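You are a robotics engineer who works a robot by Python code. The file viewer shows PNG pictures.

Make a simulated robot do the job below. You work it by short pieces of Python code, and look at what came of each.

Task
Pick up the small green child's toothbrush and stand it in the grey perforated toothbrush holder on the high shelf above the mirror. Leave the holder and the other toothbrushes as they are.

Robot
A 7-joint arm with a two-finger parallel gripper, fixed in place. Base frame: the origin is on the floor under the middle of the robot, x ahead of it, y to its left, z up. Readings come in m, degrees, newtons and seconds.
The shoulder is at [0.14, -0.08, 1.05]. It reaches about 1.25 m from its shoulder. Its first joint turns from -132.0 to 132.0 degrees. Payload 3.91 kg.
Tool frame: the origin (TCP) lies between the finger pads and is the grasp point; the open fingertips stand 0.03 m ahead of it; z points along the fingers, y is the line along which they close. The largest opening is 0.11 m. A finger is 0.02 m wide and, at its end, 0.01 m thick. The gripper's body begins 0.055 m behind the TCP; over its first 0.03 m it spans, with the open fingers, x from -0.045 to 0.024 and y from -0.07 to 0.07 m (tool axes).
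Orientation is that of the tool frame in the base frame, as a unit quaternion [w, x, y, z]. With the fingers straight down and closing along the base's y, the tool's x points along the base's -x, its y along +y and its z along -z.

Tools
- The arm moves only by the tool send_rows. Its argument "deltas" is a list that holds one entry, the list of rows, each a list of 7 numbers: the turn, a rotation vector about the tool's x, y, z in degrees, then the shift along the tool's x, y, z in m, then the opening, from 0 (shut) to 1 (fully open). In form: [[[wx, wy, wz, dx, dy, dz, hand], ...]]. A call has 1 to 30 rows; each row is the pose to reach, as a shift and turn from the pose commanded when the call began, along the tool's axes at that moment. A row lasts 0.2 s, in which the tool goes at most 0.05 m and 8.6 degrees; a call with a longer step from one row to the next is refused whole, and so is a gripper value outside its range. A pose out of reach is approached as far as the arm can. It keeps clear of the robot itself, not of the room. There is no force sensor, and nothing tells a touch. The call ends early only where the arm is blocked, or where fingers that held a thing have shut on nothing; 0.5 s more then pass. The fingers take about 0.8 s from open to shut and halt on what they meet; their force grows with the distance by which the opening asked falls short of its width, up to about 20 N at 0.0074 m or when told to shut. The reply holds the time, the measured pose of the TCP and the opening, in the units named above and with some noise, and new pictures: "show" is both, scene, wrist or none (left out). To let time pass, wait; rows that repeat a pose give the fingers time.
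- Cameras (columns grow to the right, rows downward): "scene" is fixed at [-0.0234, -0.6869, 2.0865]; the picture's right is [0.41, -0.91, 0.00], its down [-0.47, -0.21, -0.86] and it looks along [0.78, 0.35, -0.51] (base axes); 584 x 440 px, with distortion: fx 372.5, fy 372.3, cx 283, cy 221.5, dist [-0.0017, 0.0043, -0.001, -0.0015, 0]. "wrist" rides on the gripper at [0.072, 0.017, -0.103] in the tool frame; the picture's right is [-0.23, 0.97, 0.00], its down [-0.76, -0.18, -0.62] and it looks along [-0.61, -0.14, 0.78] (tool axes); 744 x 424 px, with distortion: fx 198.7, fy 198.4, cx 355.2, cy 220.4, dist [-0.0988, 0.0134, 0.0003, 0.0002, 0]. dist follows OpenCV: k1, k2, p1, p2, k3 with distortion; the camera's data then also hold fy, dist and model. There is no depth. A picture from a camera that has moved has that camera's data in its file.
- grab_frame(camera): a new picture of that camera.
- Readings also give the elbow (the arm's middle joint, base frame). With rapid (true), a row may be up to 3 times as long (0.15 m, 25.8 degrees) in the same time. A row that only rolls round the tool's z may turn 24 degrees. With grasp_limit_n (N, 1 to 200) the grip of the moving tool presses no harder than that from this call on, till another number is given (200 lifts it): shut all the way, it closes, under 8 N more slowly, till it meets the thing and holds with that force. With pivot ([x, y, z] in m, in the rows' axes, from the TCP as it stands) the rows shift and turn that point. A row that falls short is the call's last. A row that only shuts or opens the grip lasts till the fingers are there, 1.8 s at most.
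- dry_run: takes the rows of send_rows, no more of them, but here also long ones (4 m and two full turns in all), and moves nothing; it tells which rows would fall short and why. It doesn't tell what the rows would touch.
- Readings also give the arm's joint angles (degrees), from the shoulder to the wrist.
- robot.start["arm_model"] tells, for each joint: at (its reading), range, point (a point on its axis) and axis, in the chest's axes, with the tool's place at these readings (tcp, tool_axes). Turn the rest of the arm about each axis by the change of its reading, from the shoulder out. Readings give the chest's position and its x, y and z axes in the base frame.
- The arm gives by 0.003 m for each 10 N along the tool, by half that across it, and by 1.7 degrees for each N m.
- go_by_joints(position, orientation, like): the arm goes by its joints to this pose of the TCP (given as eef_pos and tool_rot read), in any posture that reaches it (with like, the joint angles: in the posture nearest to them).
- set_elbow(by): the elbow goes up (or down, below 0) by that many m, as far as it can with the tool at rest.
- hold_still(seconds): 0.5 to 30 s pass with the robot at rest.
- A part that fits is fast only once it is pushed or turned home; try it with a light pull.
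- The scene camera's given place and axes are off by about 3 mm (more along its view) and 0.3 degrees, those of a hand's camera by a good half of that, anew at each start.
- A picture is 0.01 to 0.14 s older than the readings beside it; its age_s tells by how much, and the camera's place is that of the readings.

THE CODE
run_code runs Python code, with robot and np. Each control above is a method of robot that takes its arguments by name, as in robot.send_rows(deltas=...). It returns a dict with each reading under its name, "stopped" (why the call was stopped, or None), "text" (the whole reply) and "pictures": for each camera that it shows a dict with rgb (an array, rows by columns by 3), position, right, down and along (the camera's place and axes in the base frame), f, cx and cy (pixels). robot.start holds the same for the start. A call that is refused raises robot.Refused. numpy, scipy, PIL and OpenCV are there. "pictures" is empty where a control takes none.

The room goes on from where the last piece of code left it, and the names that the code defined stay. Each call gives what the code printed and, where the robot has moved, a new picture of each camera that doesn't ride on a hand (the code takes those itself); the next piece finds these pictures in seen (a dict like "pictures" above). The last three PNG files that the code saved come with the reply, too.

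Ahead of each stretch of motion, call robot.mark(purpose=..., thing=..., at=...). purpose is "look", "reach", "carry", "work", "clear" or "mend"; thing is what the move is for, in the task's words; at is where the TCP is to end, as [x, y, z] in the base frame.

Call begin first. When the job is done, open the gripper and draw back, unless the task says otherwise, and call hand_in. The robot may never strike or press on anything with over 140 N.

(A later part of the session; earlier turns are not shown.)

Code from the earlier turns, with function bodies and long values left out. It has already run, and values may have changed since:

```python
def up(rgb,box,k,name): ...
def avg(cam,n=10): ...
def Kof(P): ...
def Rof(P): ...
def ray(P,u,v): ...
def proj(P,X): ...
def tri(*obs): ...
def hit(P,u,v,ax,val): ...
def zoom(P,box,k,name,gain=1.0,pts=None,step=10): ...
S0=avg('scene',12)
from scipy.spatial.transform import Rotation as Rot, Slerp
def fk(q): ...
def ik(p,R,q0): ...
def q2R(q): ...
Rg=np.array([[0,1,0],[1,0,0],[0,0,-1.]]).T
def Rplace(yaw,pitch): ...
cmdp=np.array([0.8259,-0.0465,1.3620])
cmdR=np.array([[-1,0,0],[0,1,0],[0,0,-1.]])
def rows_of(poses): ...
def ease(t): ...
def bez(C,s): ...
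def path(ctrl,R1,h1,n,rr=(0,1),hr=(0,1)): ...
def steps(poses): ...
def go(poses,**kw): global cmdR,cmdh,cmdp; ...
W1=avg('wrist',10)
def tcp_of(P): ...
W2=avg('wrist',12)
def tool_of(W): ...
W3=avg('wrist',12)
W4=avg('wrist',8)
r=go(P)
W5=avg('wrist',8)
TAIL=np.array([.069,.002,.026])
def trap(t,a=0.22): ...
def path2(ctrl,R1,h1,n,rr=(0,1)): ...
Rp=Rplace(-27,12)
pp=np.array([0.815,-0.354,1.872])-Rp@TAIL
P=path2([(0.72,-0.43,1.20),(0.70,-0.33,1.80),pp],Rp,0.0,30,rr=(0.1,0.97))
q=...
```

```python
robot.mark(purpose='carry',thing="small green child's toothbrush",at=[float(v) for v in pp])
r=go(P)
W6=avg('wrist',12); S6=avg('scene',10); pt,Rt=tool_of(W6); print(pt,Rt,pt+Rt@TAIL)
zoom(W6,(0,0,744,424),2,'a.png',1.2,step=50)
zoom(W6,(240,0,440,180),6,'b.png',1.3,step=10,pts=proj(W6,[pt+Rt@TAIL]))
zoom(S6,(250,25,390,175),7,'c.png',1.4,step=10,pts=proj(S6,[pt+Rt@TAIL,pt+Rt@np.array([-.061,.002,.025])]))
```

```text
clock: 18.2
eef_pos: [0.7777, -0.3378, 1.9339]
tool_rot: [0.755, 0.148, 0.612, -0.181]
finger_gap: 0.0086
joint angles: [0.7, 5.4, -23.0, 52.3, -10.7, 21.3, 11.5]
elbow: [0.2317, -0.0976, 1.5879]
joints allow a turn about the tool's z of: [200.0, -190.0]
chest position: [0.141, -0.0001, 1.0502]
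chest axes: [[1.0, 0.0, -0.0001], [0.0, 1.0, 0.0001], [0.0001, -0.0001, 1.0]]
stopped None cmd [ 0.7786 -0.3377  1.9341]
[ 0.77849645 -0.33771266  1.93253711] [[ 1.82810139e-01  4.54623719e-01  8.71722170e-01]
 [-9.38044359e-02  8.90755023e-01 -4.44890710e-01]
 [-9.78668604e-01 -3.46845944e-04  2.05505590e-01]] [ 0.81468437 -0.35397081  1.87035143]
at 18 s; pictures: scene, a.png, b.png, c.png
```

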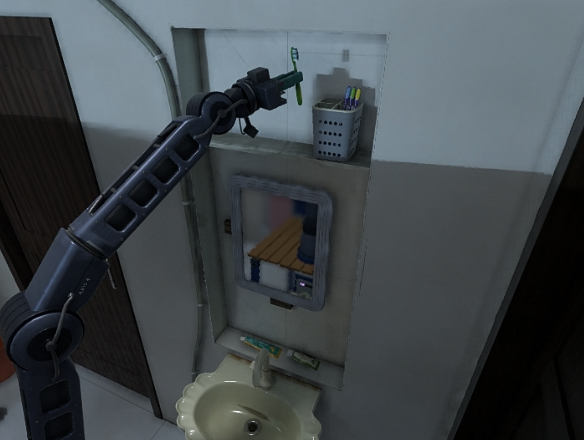

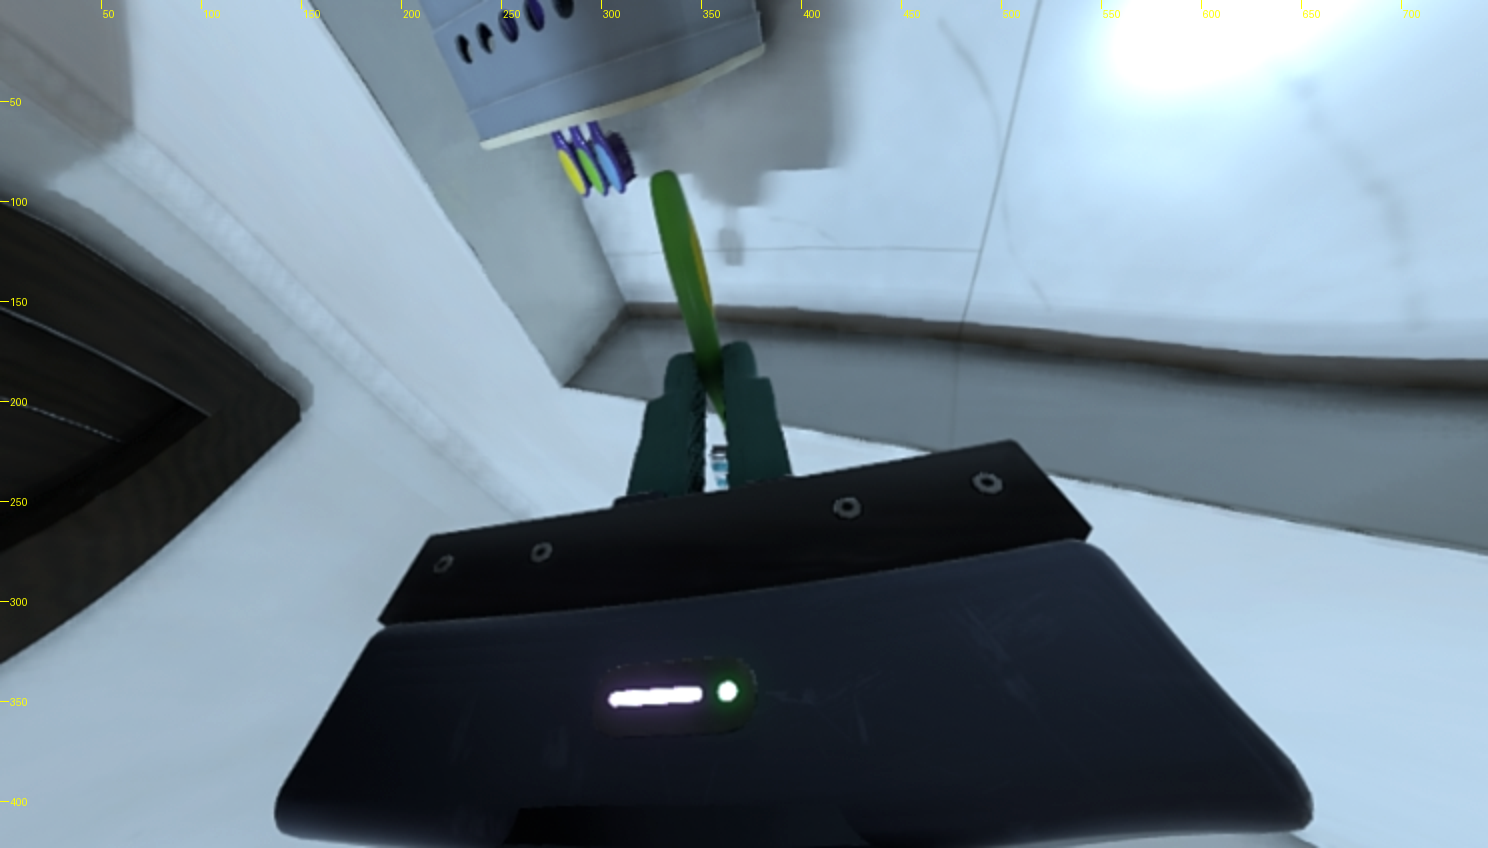

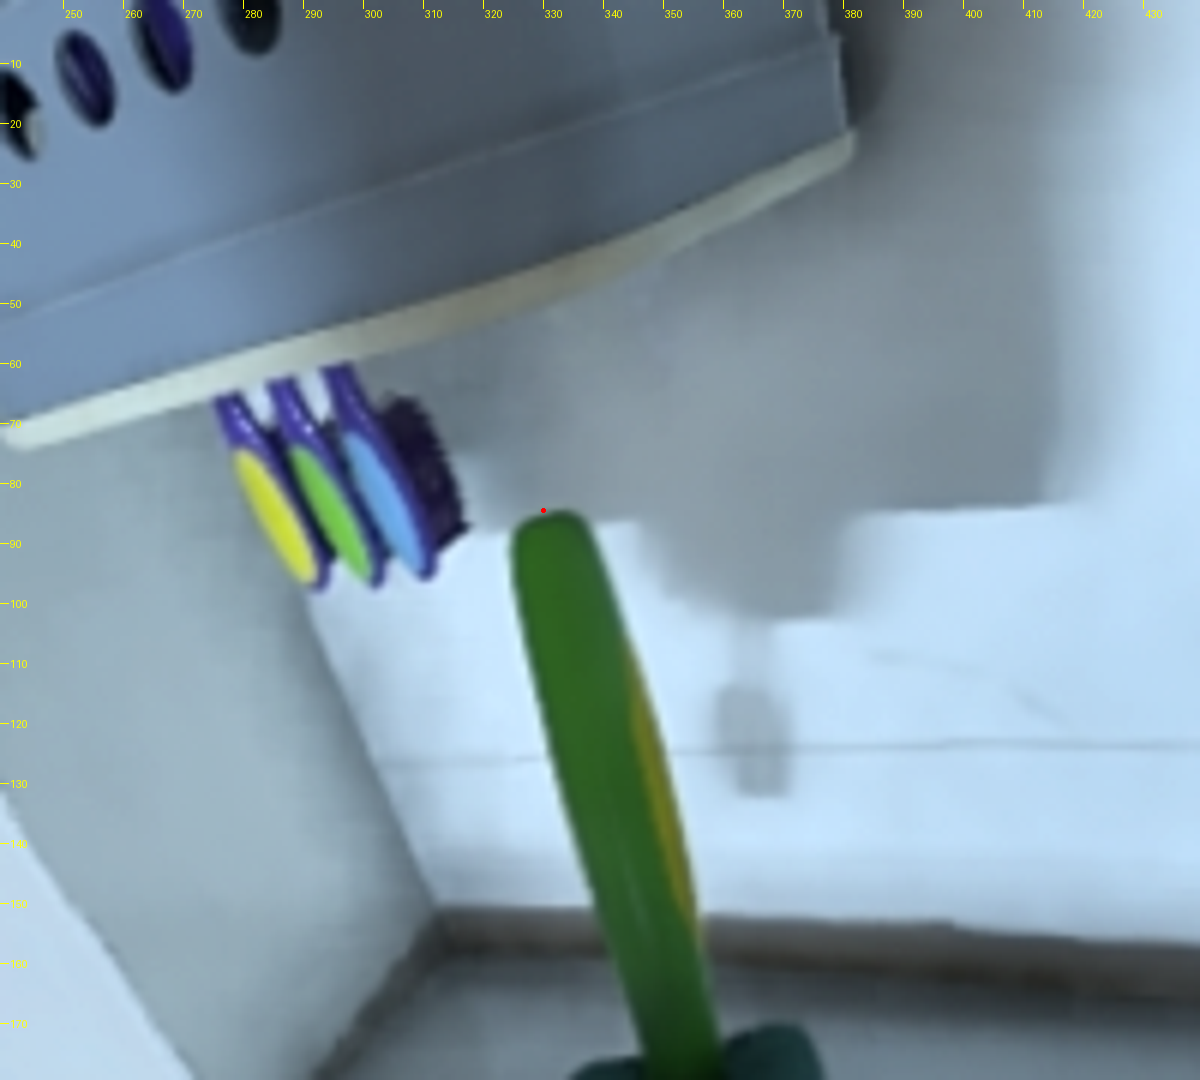

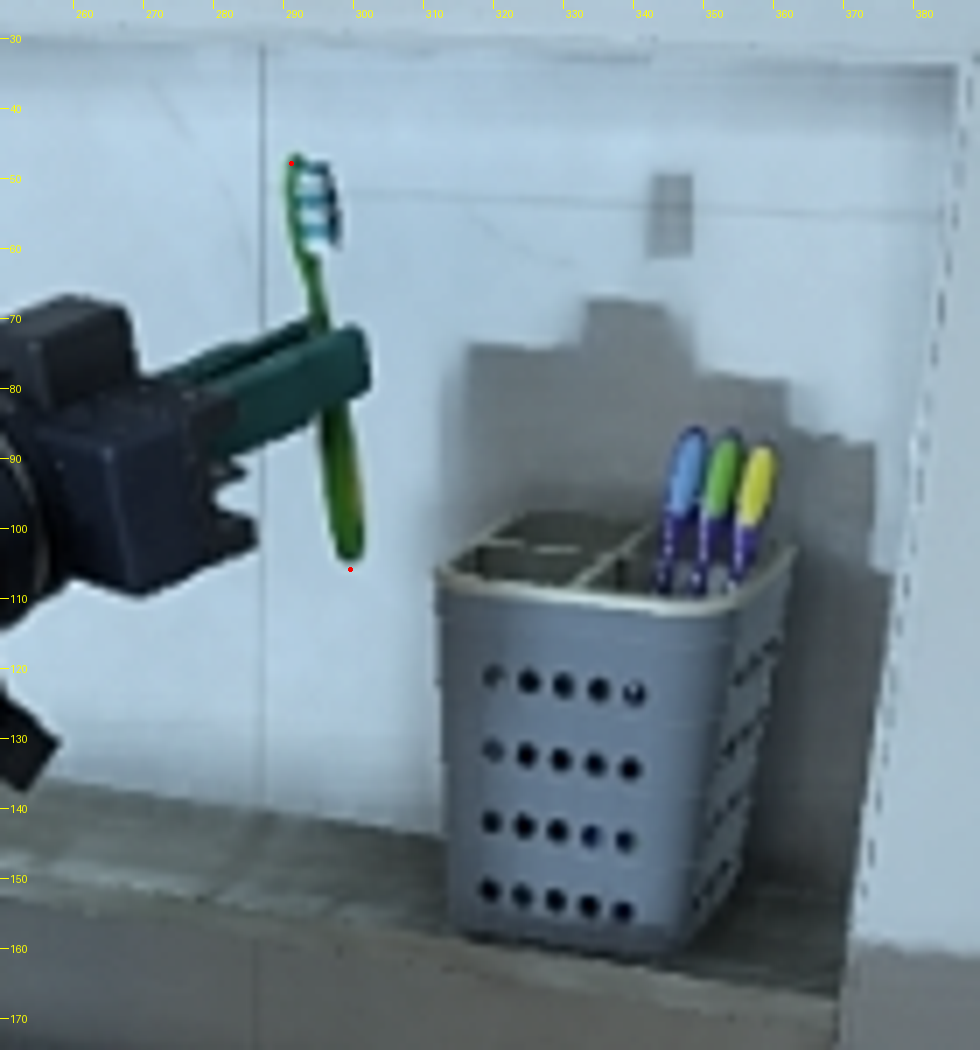

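```python
dv=1.2;du=-0.3  # scene bias, from the held brush
sh=[(340.1,123.6),(335,123),(330,122.3),(325,121.7),(320,121.1)]
wh=[(231.3,23.8),(242.5,18.5),(253.7,12.7),(266.5,6.3),(281,-0.5)]
for a,b in zip(sh,wh): print('hole',tri((S6,a[0]+du,a[1]+dv),(W6,*b)))
for n,a,b in [('blue',(349,85.3),(310.5,96.3)),('green',(354.3,85.8),(302,97.5)),('yellow',(358.7,87.5),(292.5,98)),('niche TR',(386.5,33.7),(280.5,192)),('tail',(299.5,104.8),(331.5,84.8))]:
    print(n,tri((S6,a[0]+du,a[1]+dv),(W6,*b)))
for p in [(260,70),(280,64.5),(300,59),(320,53.5)]: print('rim',hit(W6,*p,0,0.856))
def rr(cx,cy,w,z,r=0.02,th=0):
    o=[]
    for k,(sx,sy) in enumerate([(1,1),(-1,1),(-1,-1),(1,-1)]):
        for a in np.linspace(0,90,6)+90*k: o.append([sx*(w/2-r)+r*np.cos(np.radians(a)),sy*(w/2-r)+r*np.sin(np.radians(a)),0])
    return Rot.from_euler('z',th,degrees=True).apply(o)+[cx,cy,z]
M=rr(.908,-.419,.106,1.859)
zoom(W6,(200,0,400,110),6,'b.png',1.2,step=10,pts=proj(W6,M))
zoom(S6,(300,80,375,130),14,'c.png',1.4,step=5,pts=proj(S6,np.r_[M,[[.884,-.393,1.859]]])-[du,dv])
for n,p in [('div L',(318.5,101.9)),('div C',(337.3,103.3)),('div F',(331.5,108.5)),('div B',(342.5,99.5))]: print(n,hit(S6,p[0]+du,p[1]+dv,2,1.858))
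```

```text
hole (array([ 0.8491, -0.4461,  1.8266]), [0.0004, 0.0004])
hole (array([ 0.8495, -0.4332,  1.8266]), [0.0003, 0.0003])
hole (array([ 0.8494, -0.4205,  1.8267]), [0.0004, 0.0004])
hole (array([ 0.8495, -0.4076,  1.8266]), [0.0004, 0.0004])
hole (array([ 0.8497, -0.3945,  1.8265]), [0.0004, 0.0004])
blue (array([ 0.9061, -0.4453,  1.9055]), [0.0003, 0.0003])
green (array([ 0.9064, -0.4583,  1.9055]), [0.0001, 0.0001])
yellow (array([ 0.9034, -0.4701,  1.9033]), [0.0002, 0.0002])
niche TR (array([ 0.8549, -0.5293,  2.0233]), [0.0009, 0.0009])
tail (array([ 0.8144, -0.353 ,  1.8703]), [0.0002, 0.0002])
rim [ 0.856  -0.4473  1.8611]
rim [ 0.856  -0.4227  1.8611]
rim [ 0.856  -0.4013  1.8609]
rim [ 0.856  -0.3825  1.8605]
div L [ 0.9098 -0.3677  1.858 ]
div C [ 0.9154 -0.4163  1.858 ]
div F [ 0.8592 -0.419   1.858 ]
div B [ 0.9612 -0.4166  1.858 ]
at 18 s; pictures: b.png, c.png
```

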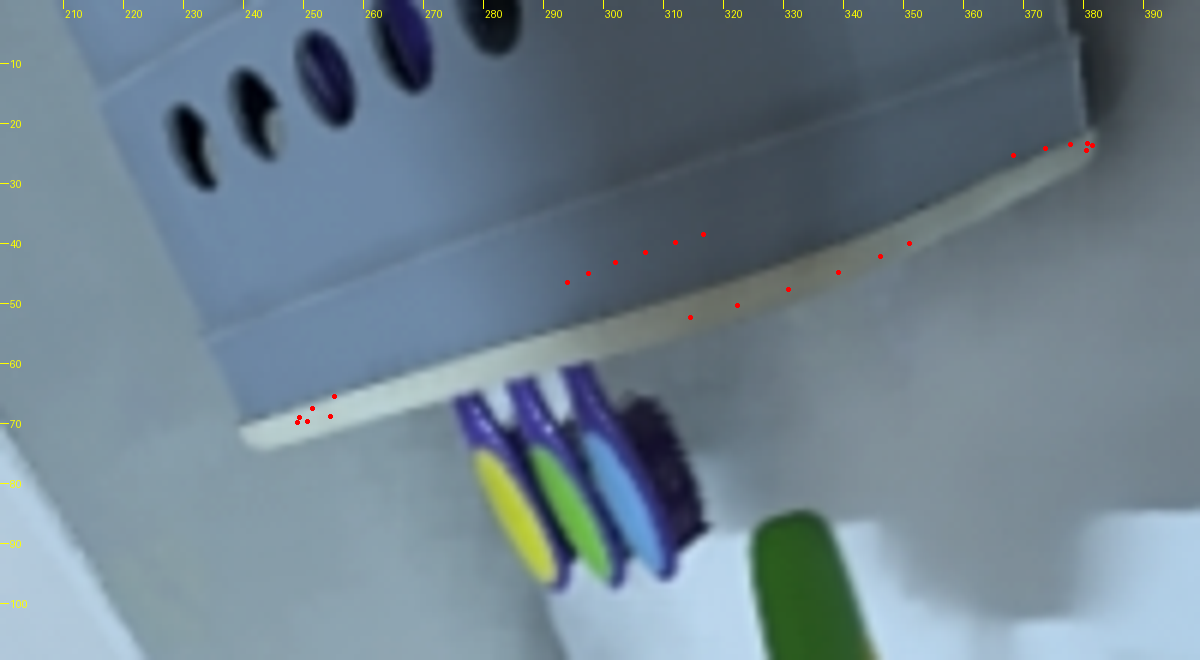

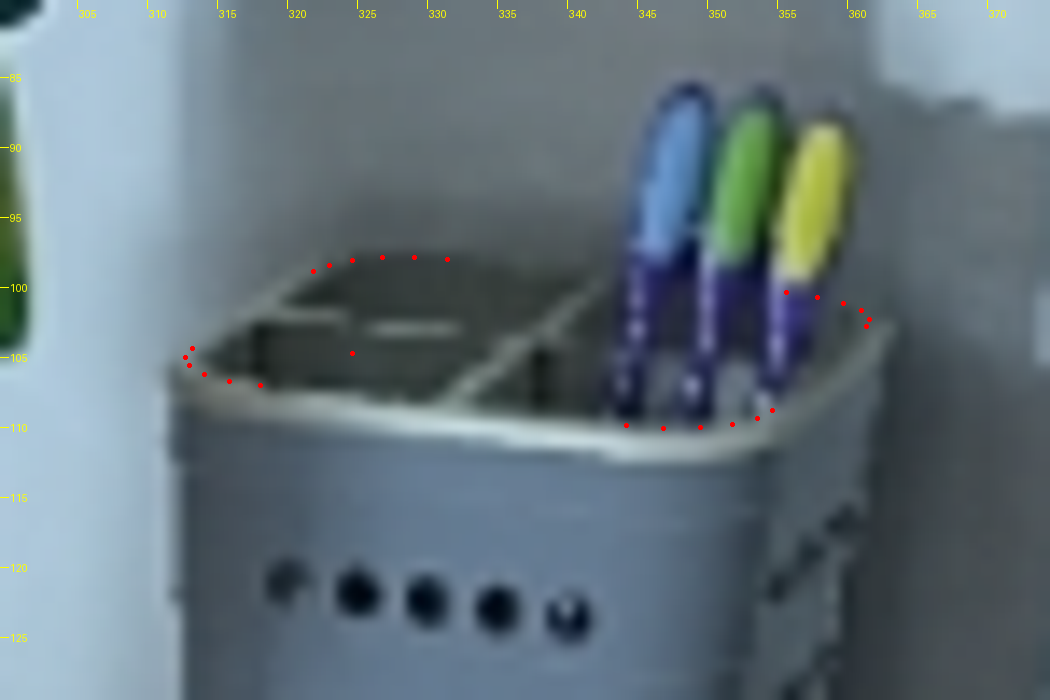

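```python
TAIL=np.array([.069,.003,.0255])
off=Rp@TAIL
P=path([np.array([0.845,-0.372,1.879])-off,np.array([0.875,-0.391,1.881])-off,np.array([0.878,-0.393,1.869])-off],Rp,0.0,7)
d=robot.dry_run(deltas=[rows_of(P)])['text'];print(d)
if 'every row is in reach' in d:
    robot.mark(purpose='carry',thing="small green child's toothbrush",at=[float(v) for v in P[-1][0]])
    r=go(P)
    W7=avg('wrist',10); S7=avg('scene',10); pt,Rt=tool_of(W7); print(pt,pt+Rt@TAIL)
    M=rr(.902,-.4205,.11,1.860)
    zoom(W7,(140,0,480,260),4,'b.png',1.2,step=20,pts=proj(W7,np.r_[M,[pt+Rt@TAIL]]))
    zoom(S7,(280,30,385,135),10,'c.png',1.4,step=5,pts=proj(S7,np.r_[M,[[.877,-.394,1.860]]])-[du,dv])
```

```text
every row is in reach
clock: 20.0
eef_pos: [0.8411, -0.3783, 1.9312]
tool_rot: [0.755, 0.148, 0.613, -0.18]
finger_gap: 0.0086
joint angles: [10.6, 15.5, -19.1, 39.2, 2.3, 24.1, 3.4]
elbow: [0.319, -0.1289, 1.5597]
joints allow a turn about the tool's z of: [190.0, -190.0]
chest position: [0.141, -0.0001, 1.0502]
chest axes: [[1.0, 0.0, -0.0001], [0.0, 1.0, 0.0001], [0.0001, -0.0001, 1.0]]
stopped None cmd [ 0.8416 -0.3778  1.9312]
[ 0.84090348 -0.37714938  1.92986336] [ 0.87728241 -0.39223564  1.86765683]
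at 20 s; pictures: scene, b.png, c.png
```

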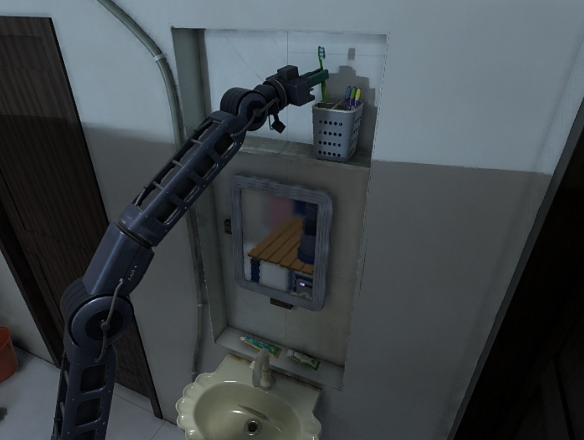

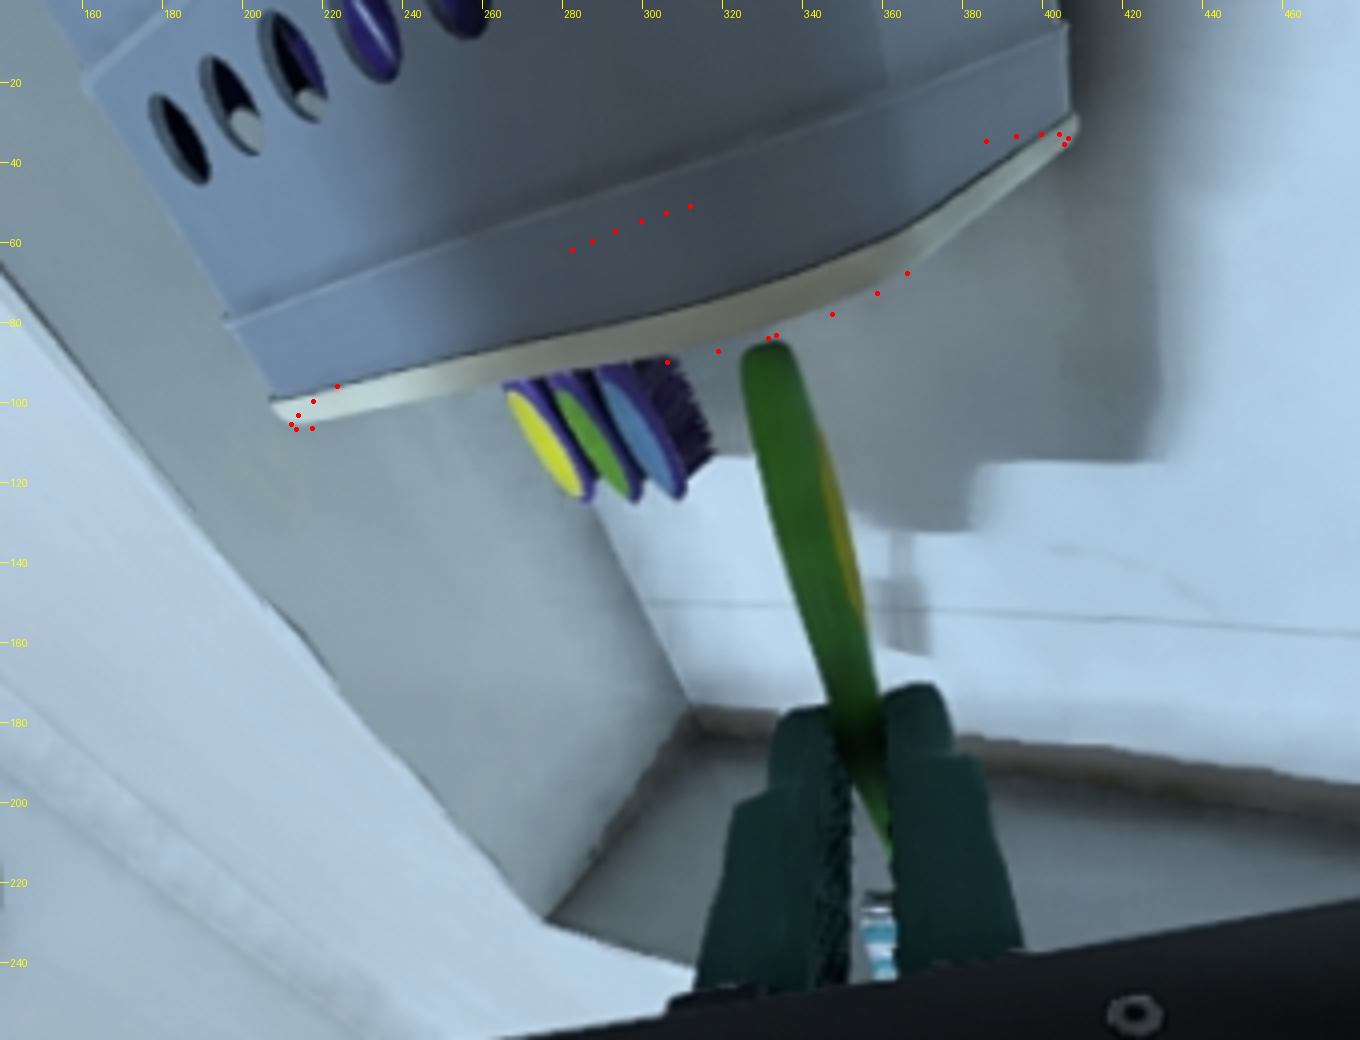

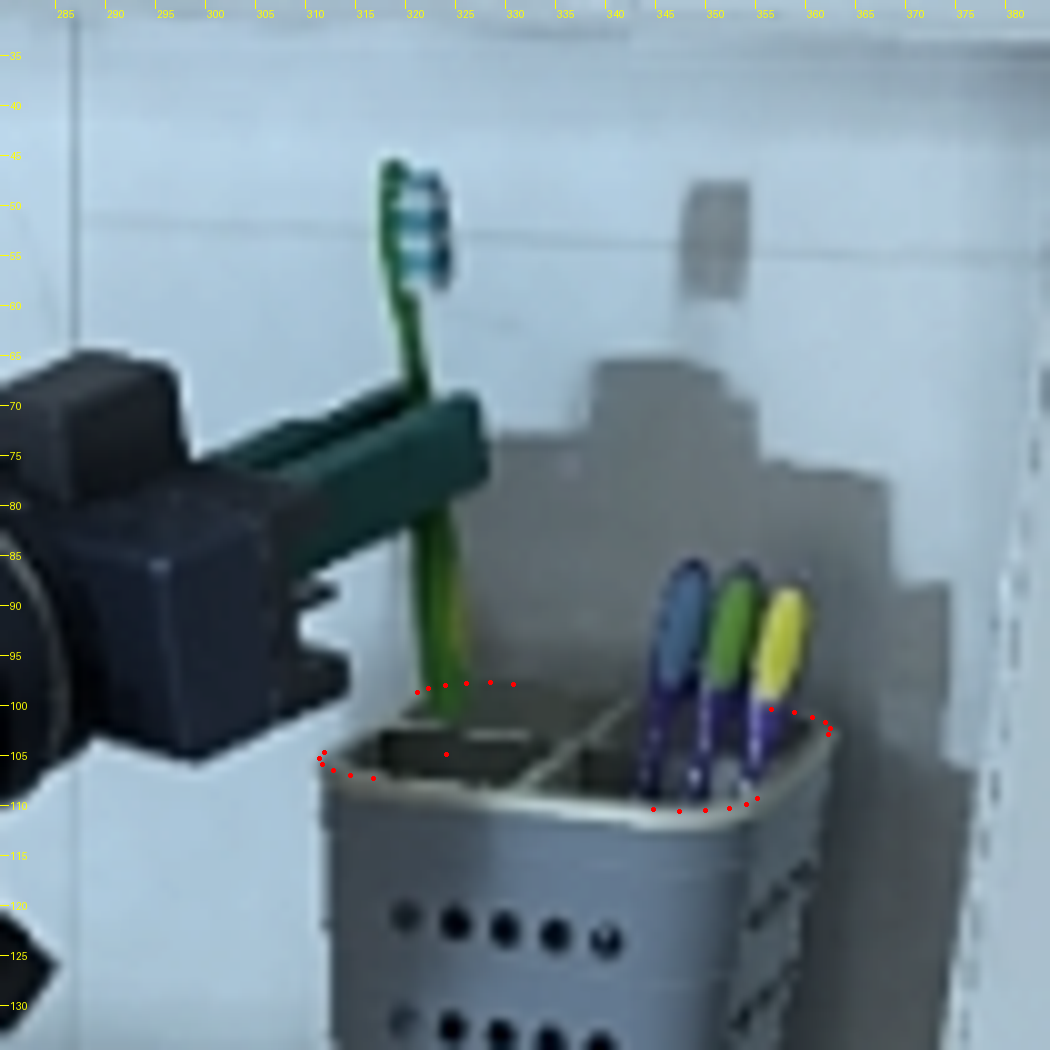

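```python
def plane(P,a,b):
    o,d1=ray(P,*a);_,d2=ray(P,*b);n=np.cross(d1,d2);return n/np.linalg.norm(n)
n1=plane(S0,(349+du,85.3+dv),(344.3+du,108.5+dv)); n2=plane(W6,(310.5,96.3),(268,6))
dd=np.cross(n1,n2);dd/=dd[2]; top=np.array([0.9061,-0.4453,1.9055]); print('blue foot',top+dd*(1.735-top[2]))
Rf=Rplace(-27,-3.5)
sl=Slerp([0,1],Rot.from_matrix([cmdR,Rf])); t0=cmdp+cmdR@TAIL; t1=np.array([0.878,-0.392,1.8065])
P=[]
for i in range(1,11):
    t=i/10; R=sl(ease(np.clip((t-.1)/.9,0,1))).as_matrix(); P.append((t0+(t1-t0)*ease(t)-R@TAIL,R,0.0))
for p,R,h in P: print(p.round(4),(p+R@np.array([.01,0,-.01])).round(4),(p+R@np.array([.01,0,.03])).round(4))
print(robot.dry_run(deltas=[rows_of(P)])['text'])
```

```text
blue foot [ 0.86733176 -0.43338652  1.735     ]
[ 0.8416 -0.3778  1.9294] [ 0.8348 -0.3743  1.9176] [ 0.8696 -0.3921  1.9259]
[ 0.8421 -0.378   1.9251] [ 0.8352 -0.3744  1.9133] [ 0.8701 -0.3922  1.9212]
[ 0.8435 -0.3786  1.919 ] [ 0.8363 -0.3749  1.9074] [ 0.8714 -0.3928  1.9144]
[ 0.8456 -0.3795  1.9118] [ 0.838  -0.3756  1.9005] [ 0.8733 -0.3936  1.9061]
[ 0.8481 -0.3806  1.904 ] [ 0.8401 -0.3765  1.893 ] [ 0.8756 -0.3946  1.8969]
[ 0.8508 -0.3818  1.8961] [ 0.8423 -0.3775  1.8856] [ 0.8779 -0.3957  1.8877]
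[ 0.8534 -0.383   1.8888] [ 0.8445 -0.3785  1.8787] [ 0.8802 -0.3967  1.879 ]
[ 0.8556 -0.384   1.8827] [ 0.8464 -0.3794  1.8729] [ 0.8821 -0.3975  1.8719]
[ 0.8571 -0.3848  1.8785] [ 0.8478 -0.38    1.869 ] [ 0.8834 -0.3981  1.8669]
[ 0.8577 -0.385   1.8769] [ 0.8483 -0.3802  1.8676] [ 0.8838 -0.3983  1.8651]
every row is in reach
at 20 s; pictures: scene
```

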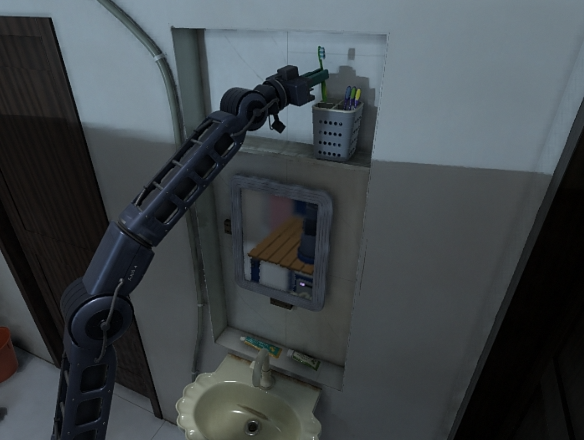

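```python
robot.mark(purpose='carry',thing="small green child's toothbrush",at=[float(v) for v in P[-1][0]])
r=go(P)
W8=avg('wrist',10); S8=avg('scene',10); pt,Rt=tool_of(W8); print(pt,pt+Rt@TAIL)
zoom(W8,(160,0,500,280),4,'b.png',1.3,step=20,pts=proj(W8,M))
zoom(S8,(280,55,385,170),10,'c.png',1.5,step=5)
```

```text
clock: 22.5
eef_pos: [0.8579, -0.3844, 1.8757]
tool_rot: [0.666, 0.17, 0.708, -0.162]
finger_gap: 0.0086
joint angles: [12.5, 17.7, -17.8, 35.8, 4.2, 40.6, 1.8]
elbow: [0.3361, -0.1367, 1.5526]
joints allow a turn about the tool's z of: [180.0, -180.0]
chest position: [0.141, -0.0001, 1.0502]
chest axes: [[1.0, 0.0, -0.0001], [0.0, 1.0, 0.0001], [0.0001, -0.0001, 1.0]]
stopped None cmd [ 0.8577 -0.385   1.8769]
[ 0.85697689 -0.38477971  1.8740243 ] [ 0.8770823  -0.39203921  1.80357358]
at 22 s; pictures: scene, b.png, c.png
```

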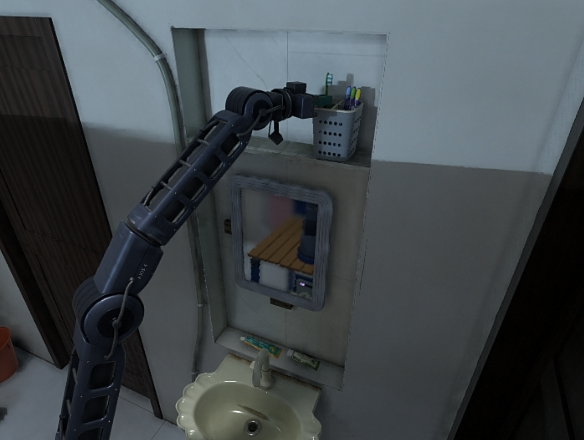

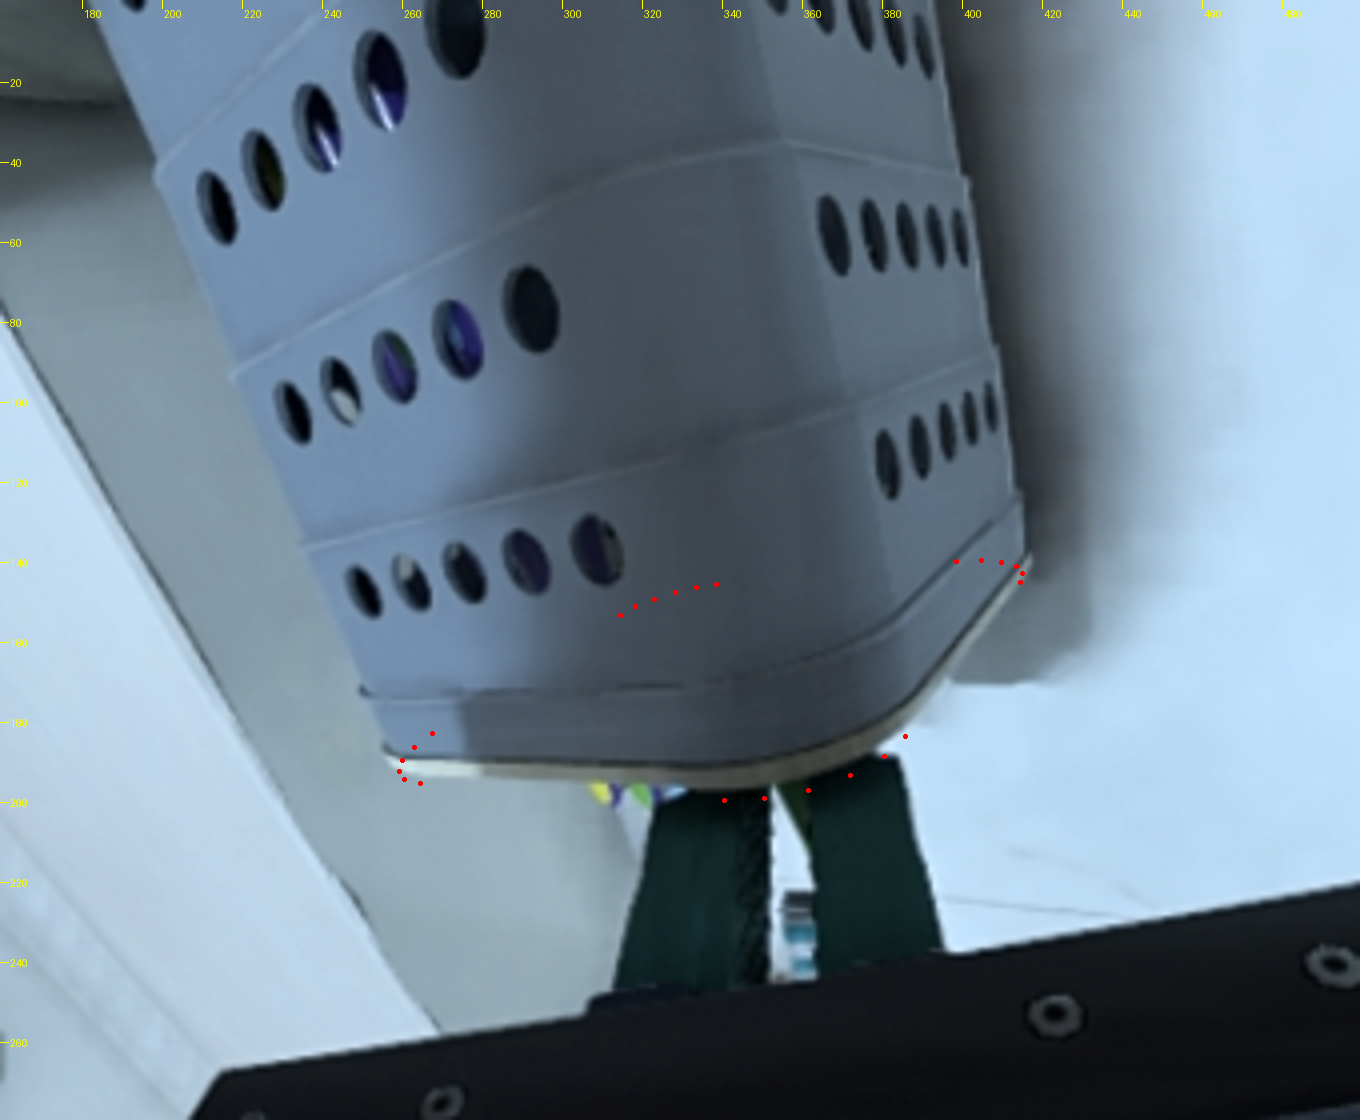

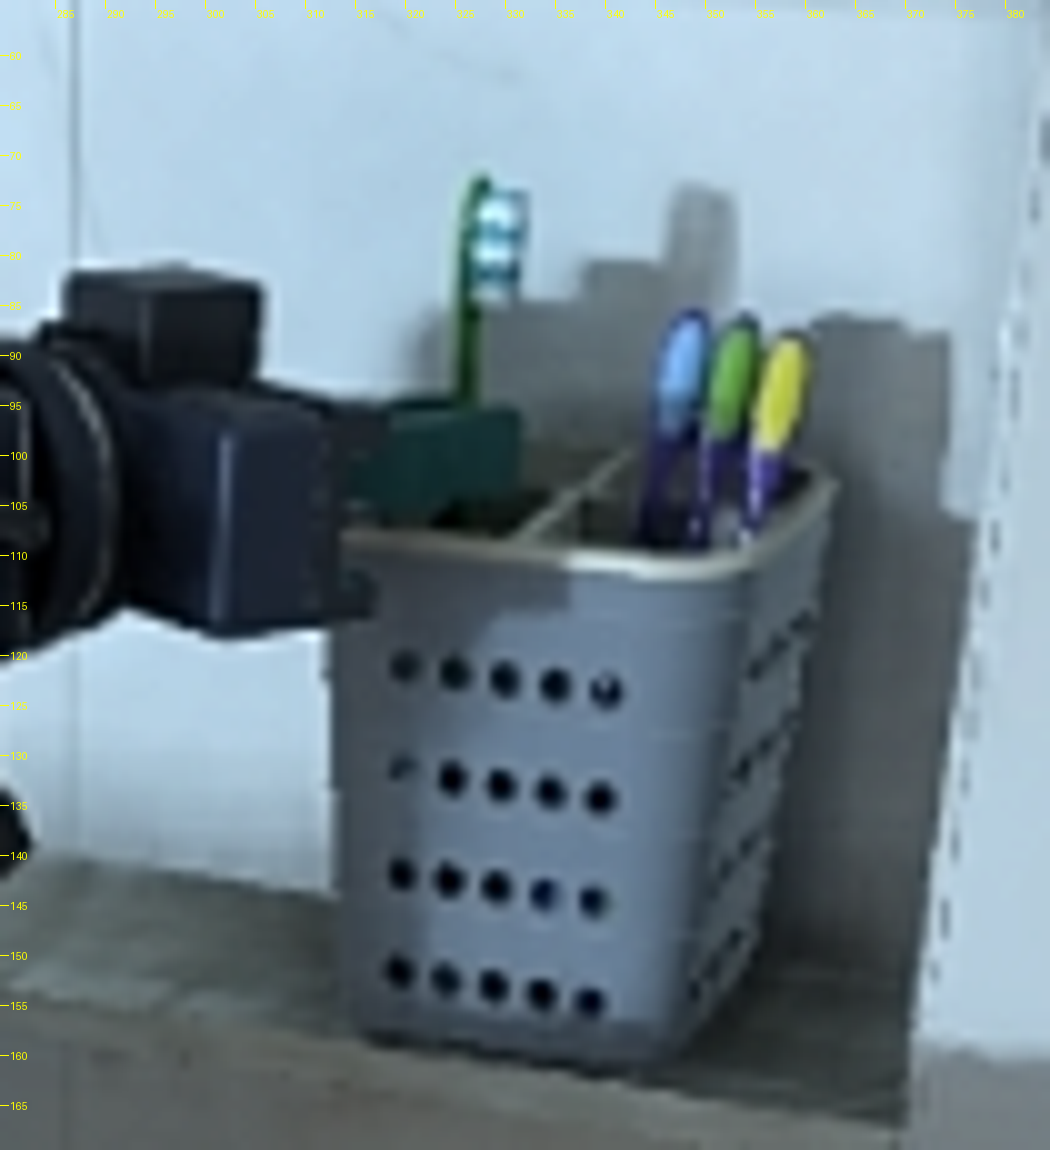

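```python
robot.mark(purpose='clear',thing="small green child's toothbrush",at=[float(v) for v in cmdp])
r=go([(cmdp,cmdR,0.38)])
W9=avg('wrist',10); S9=avg('scene',10)
zoom(W9,(160,0,500,280),4,'b.png',1.8,step=20)
zoom(S9,(280,55,385,170),10,'c.png',1.8,step=5)
```

```text
clock: 23.2
eef_pos: [0.858, -0.3844, 1.8757]
tool_rot: [0.666, 0.17, 0.709, -0.161]
finger_gap: 0.0422
joint angles: [12.5, 17.7, -17.7, 35.7, 4.2, 40.6, 1.8]
elbow: [0.3364, -0.1387, 1.5529]
joints allow a turn about the tool's z of: [180.0, -180.0]
chest position: [0.141, -0.0001, 1.0502]
chest axes: [[1.0, 0.0, -0.0001], [0.0, 1.0, 0.0001], [0.0001, -0.0001, 1.0]]
stopped None cmd [ 0.8577 -0.385   1.8769]
at 23 s; pictures: scene, b.png, c.png
```

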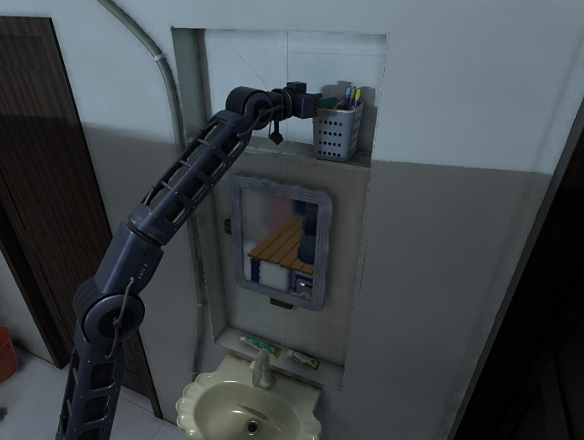

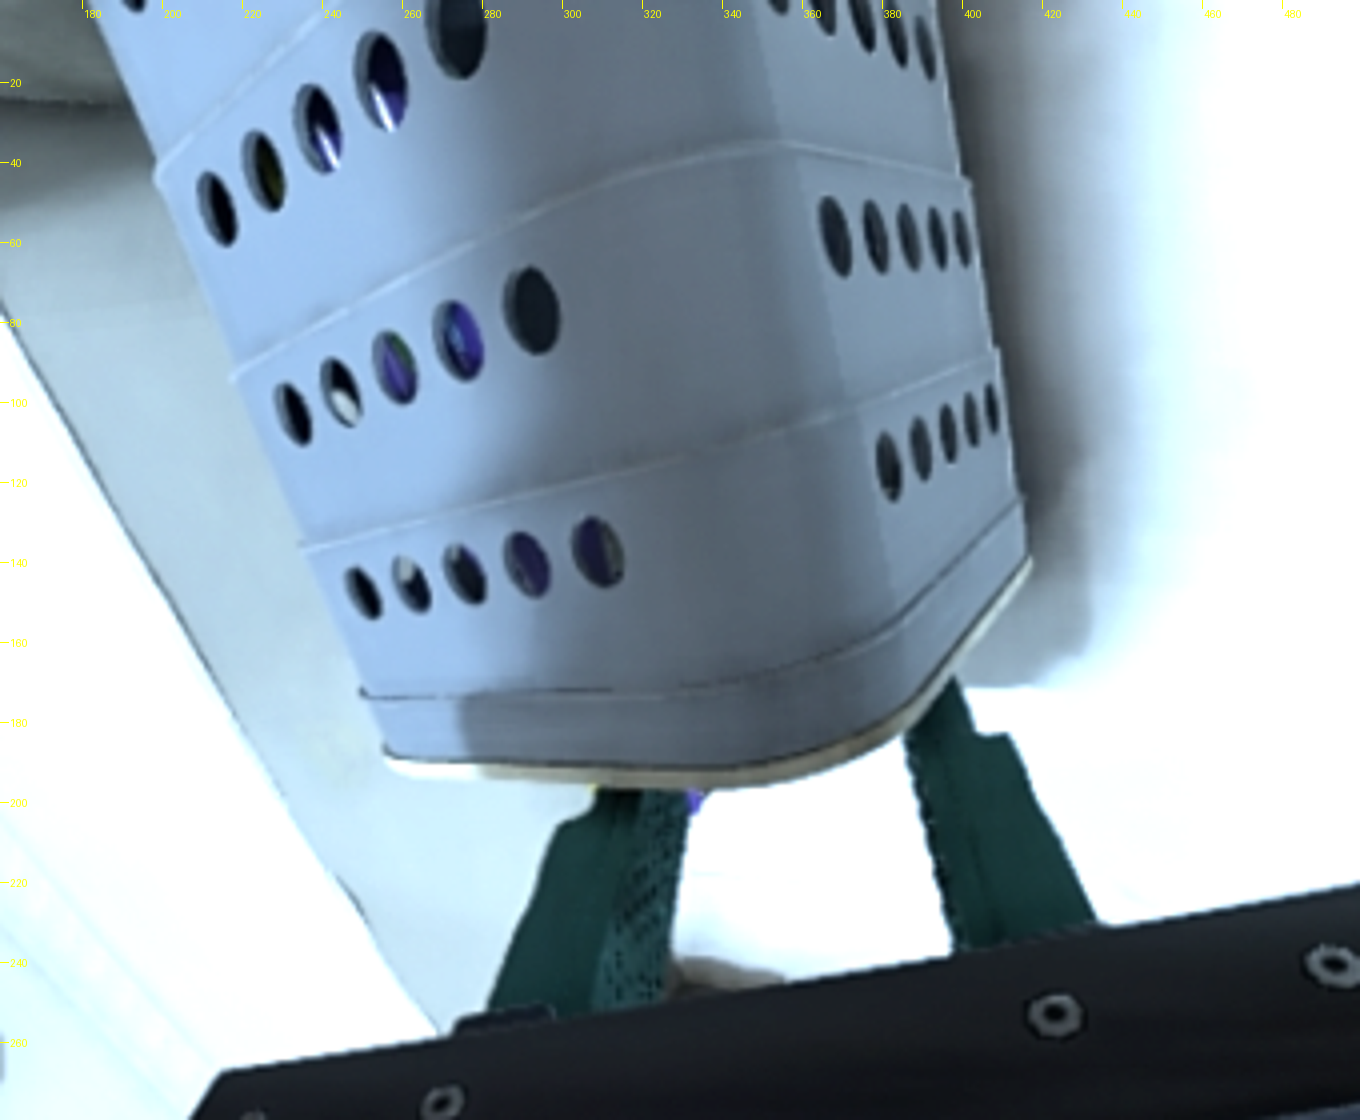

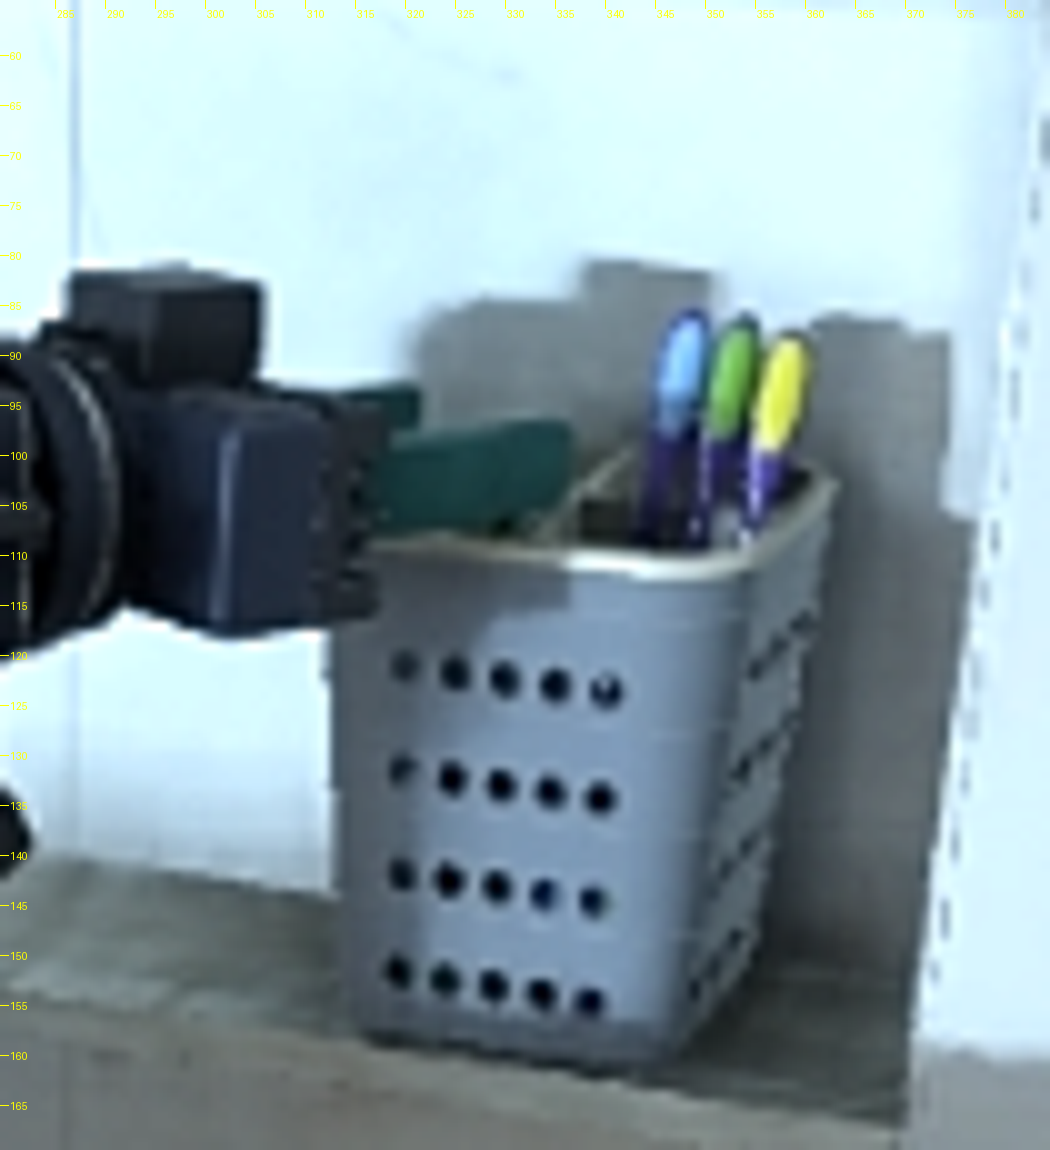

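```python
e=cmdp+np.array([-0.17,0.087,0.0])
robot.mark(purpose='clear',thing="grey perforated toothbrush holder",at=[float(v) for v in e])
P=path([cmdp+np.array([-0.06,0.03,0.018]),e],cmdR,1.0,10,hr=(0.4,1))
print(steps(P)); r=go(P)
W10=avg('wrist',10); S10=avg('scene',16)
zoom(S10,(300,75,375,170),12,'a.png',1.6,step=5)
zoom(S0,(300,75,375,170),12,'b.png',1.6,step=5)
zoom(W10,(240,0,420,160),6,'c.png',1.6,step=20)
```

```text
(np.float64(0.029518272424354407), np.float64(5.793177874769824e-15))
clock: 25.8
eef_pos: [0.6876, -0.2987, 1.8766]
tool_rot: [0.665, 0.17, 0.709, -0.162]
finger_gap: 0.11
joint angles: [0.8, -6.9, -14.5, 65.4, -20.6, 36.3, 15.6]
elbow: [0.1186, -0.0912, 1.5914]
joints allow a turn about the tool's z of: [160.0, -200.0]
chest position: [0.1409, -0.0001, 1.0502]
chest axes: [[1.0, 0.0, 0.0], [0.0, 1.0, 0.0], [0.0, 0.0, 1.0]]
stopped None cmd [ 0.6877 -0.298   1.8769]
at 26 s; pictures: scene, a.png, b.png, c.png
```

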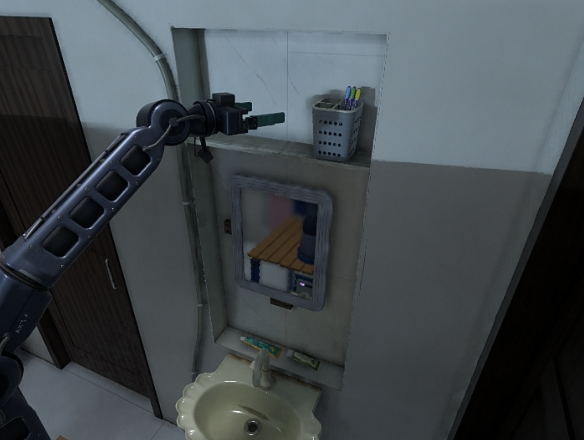

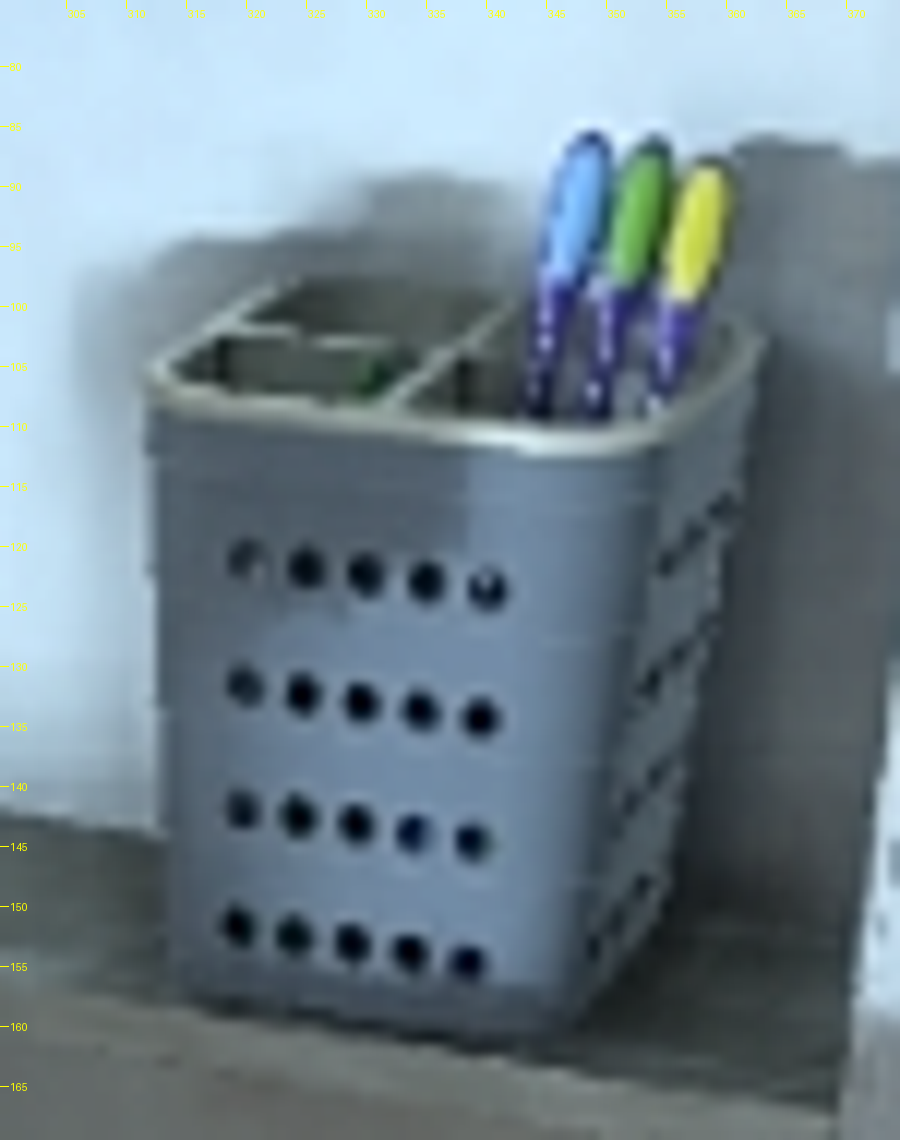

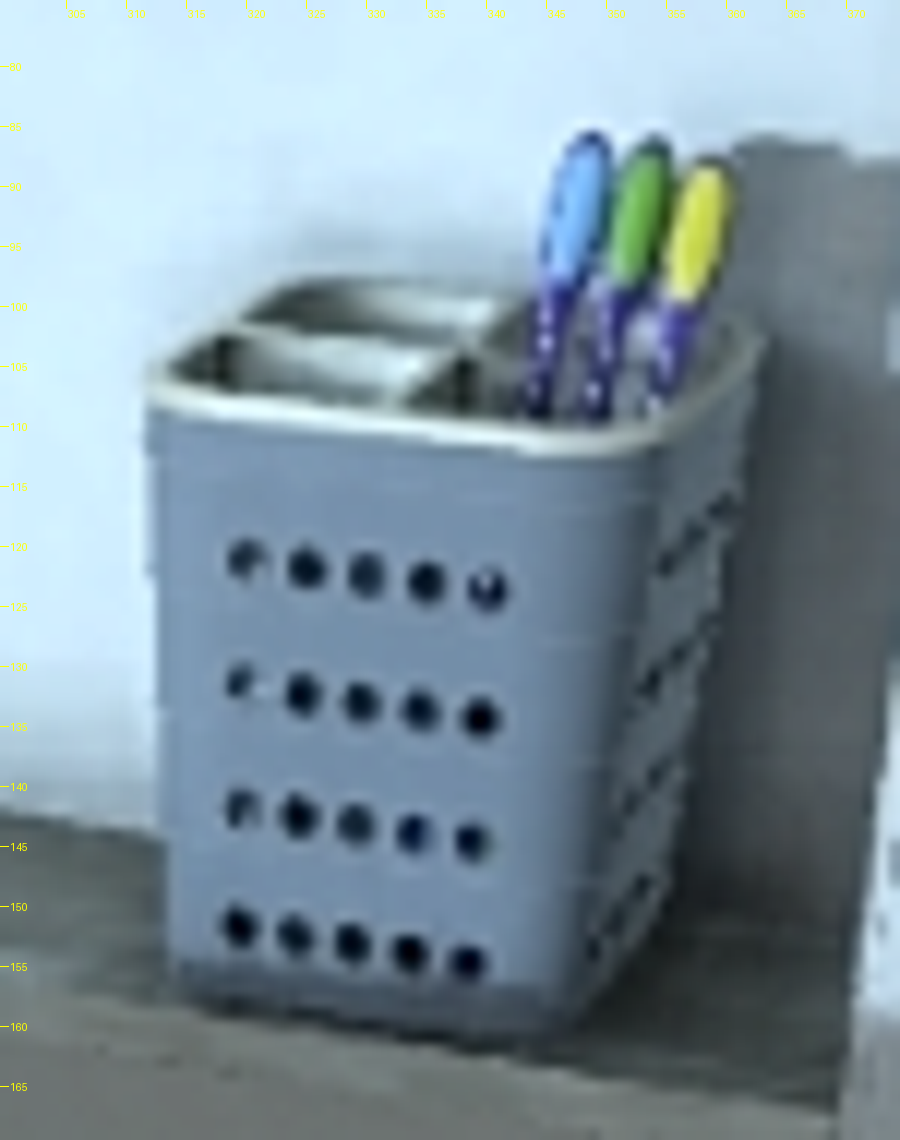

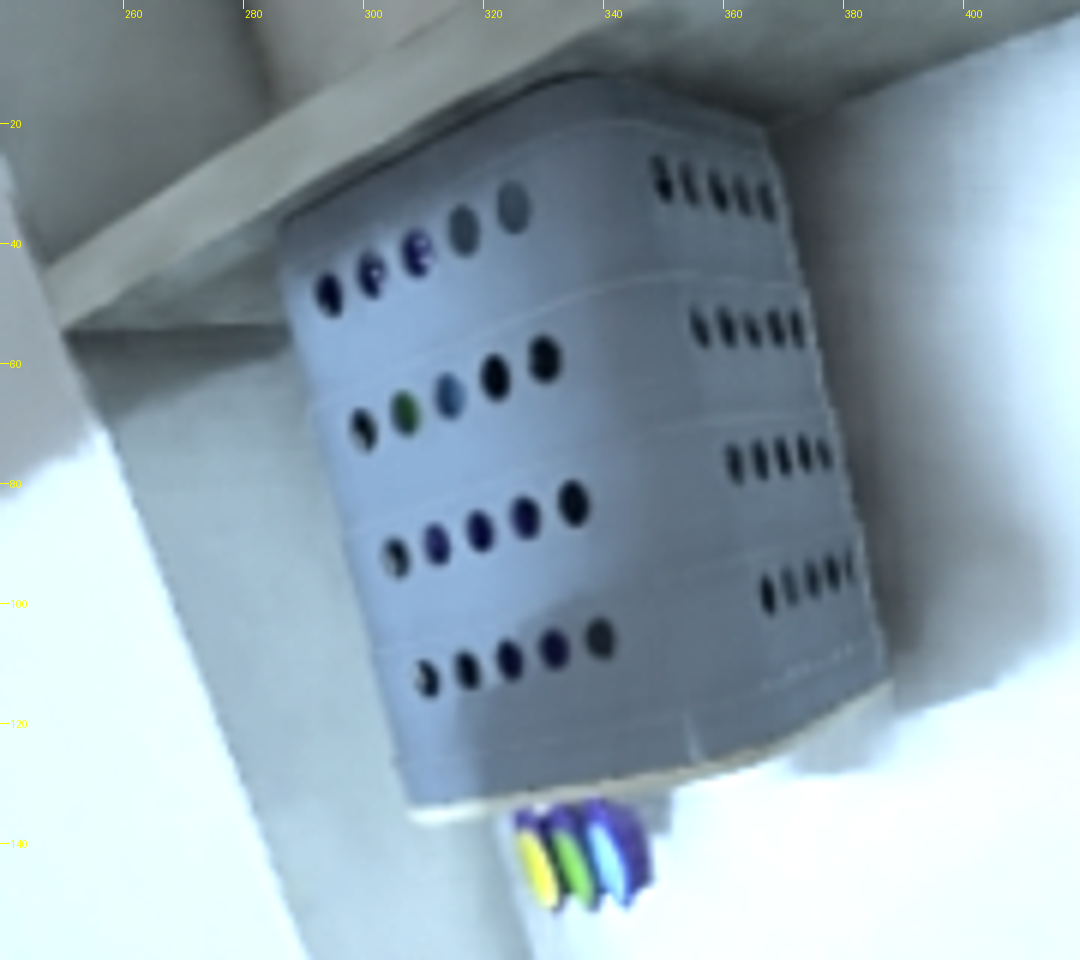

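```python
import time; time.sleep(2)
S11=avg('scene',16)
for x in (0.88,0.90): print(hit(S11,330.8+du,104.2+dv,0,x))
zoom(S11,(305,85,365,125),18,'a.png',2.2,step=5)
```

```text
[ 0.88   -0.4102  1.8628]
[ 0.9    -0.404   1.8579]
at 26 s; pictures: a.png
```

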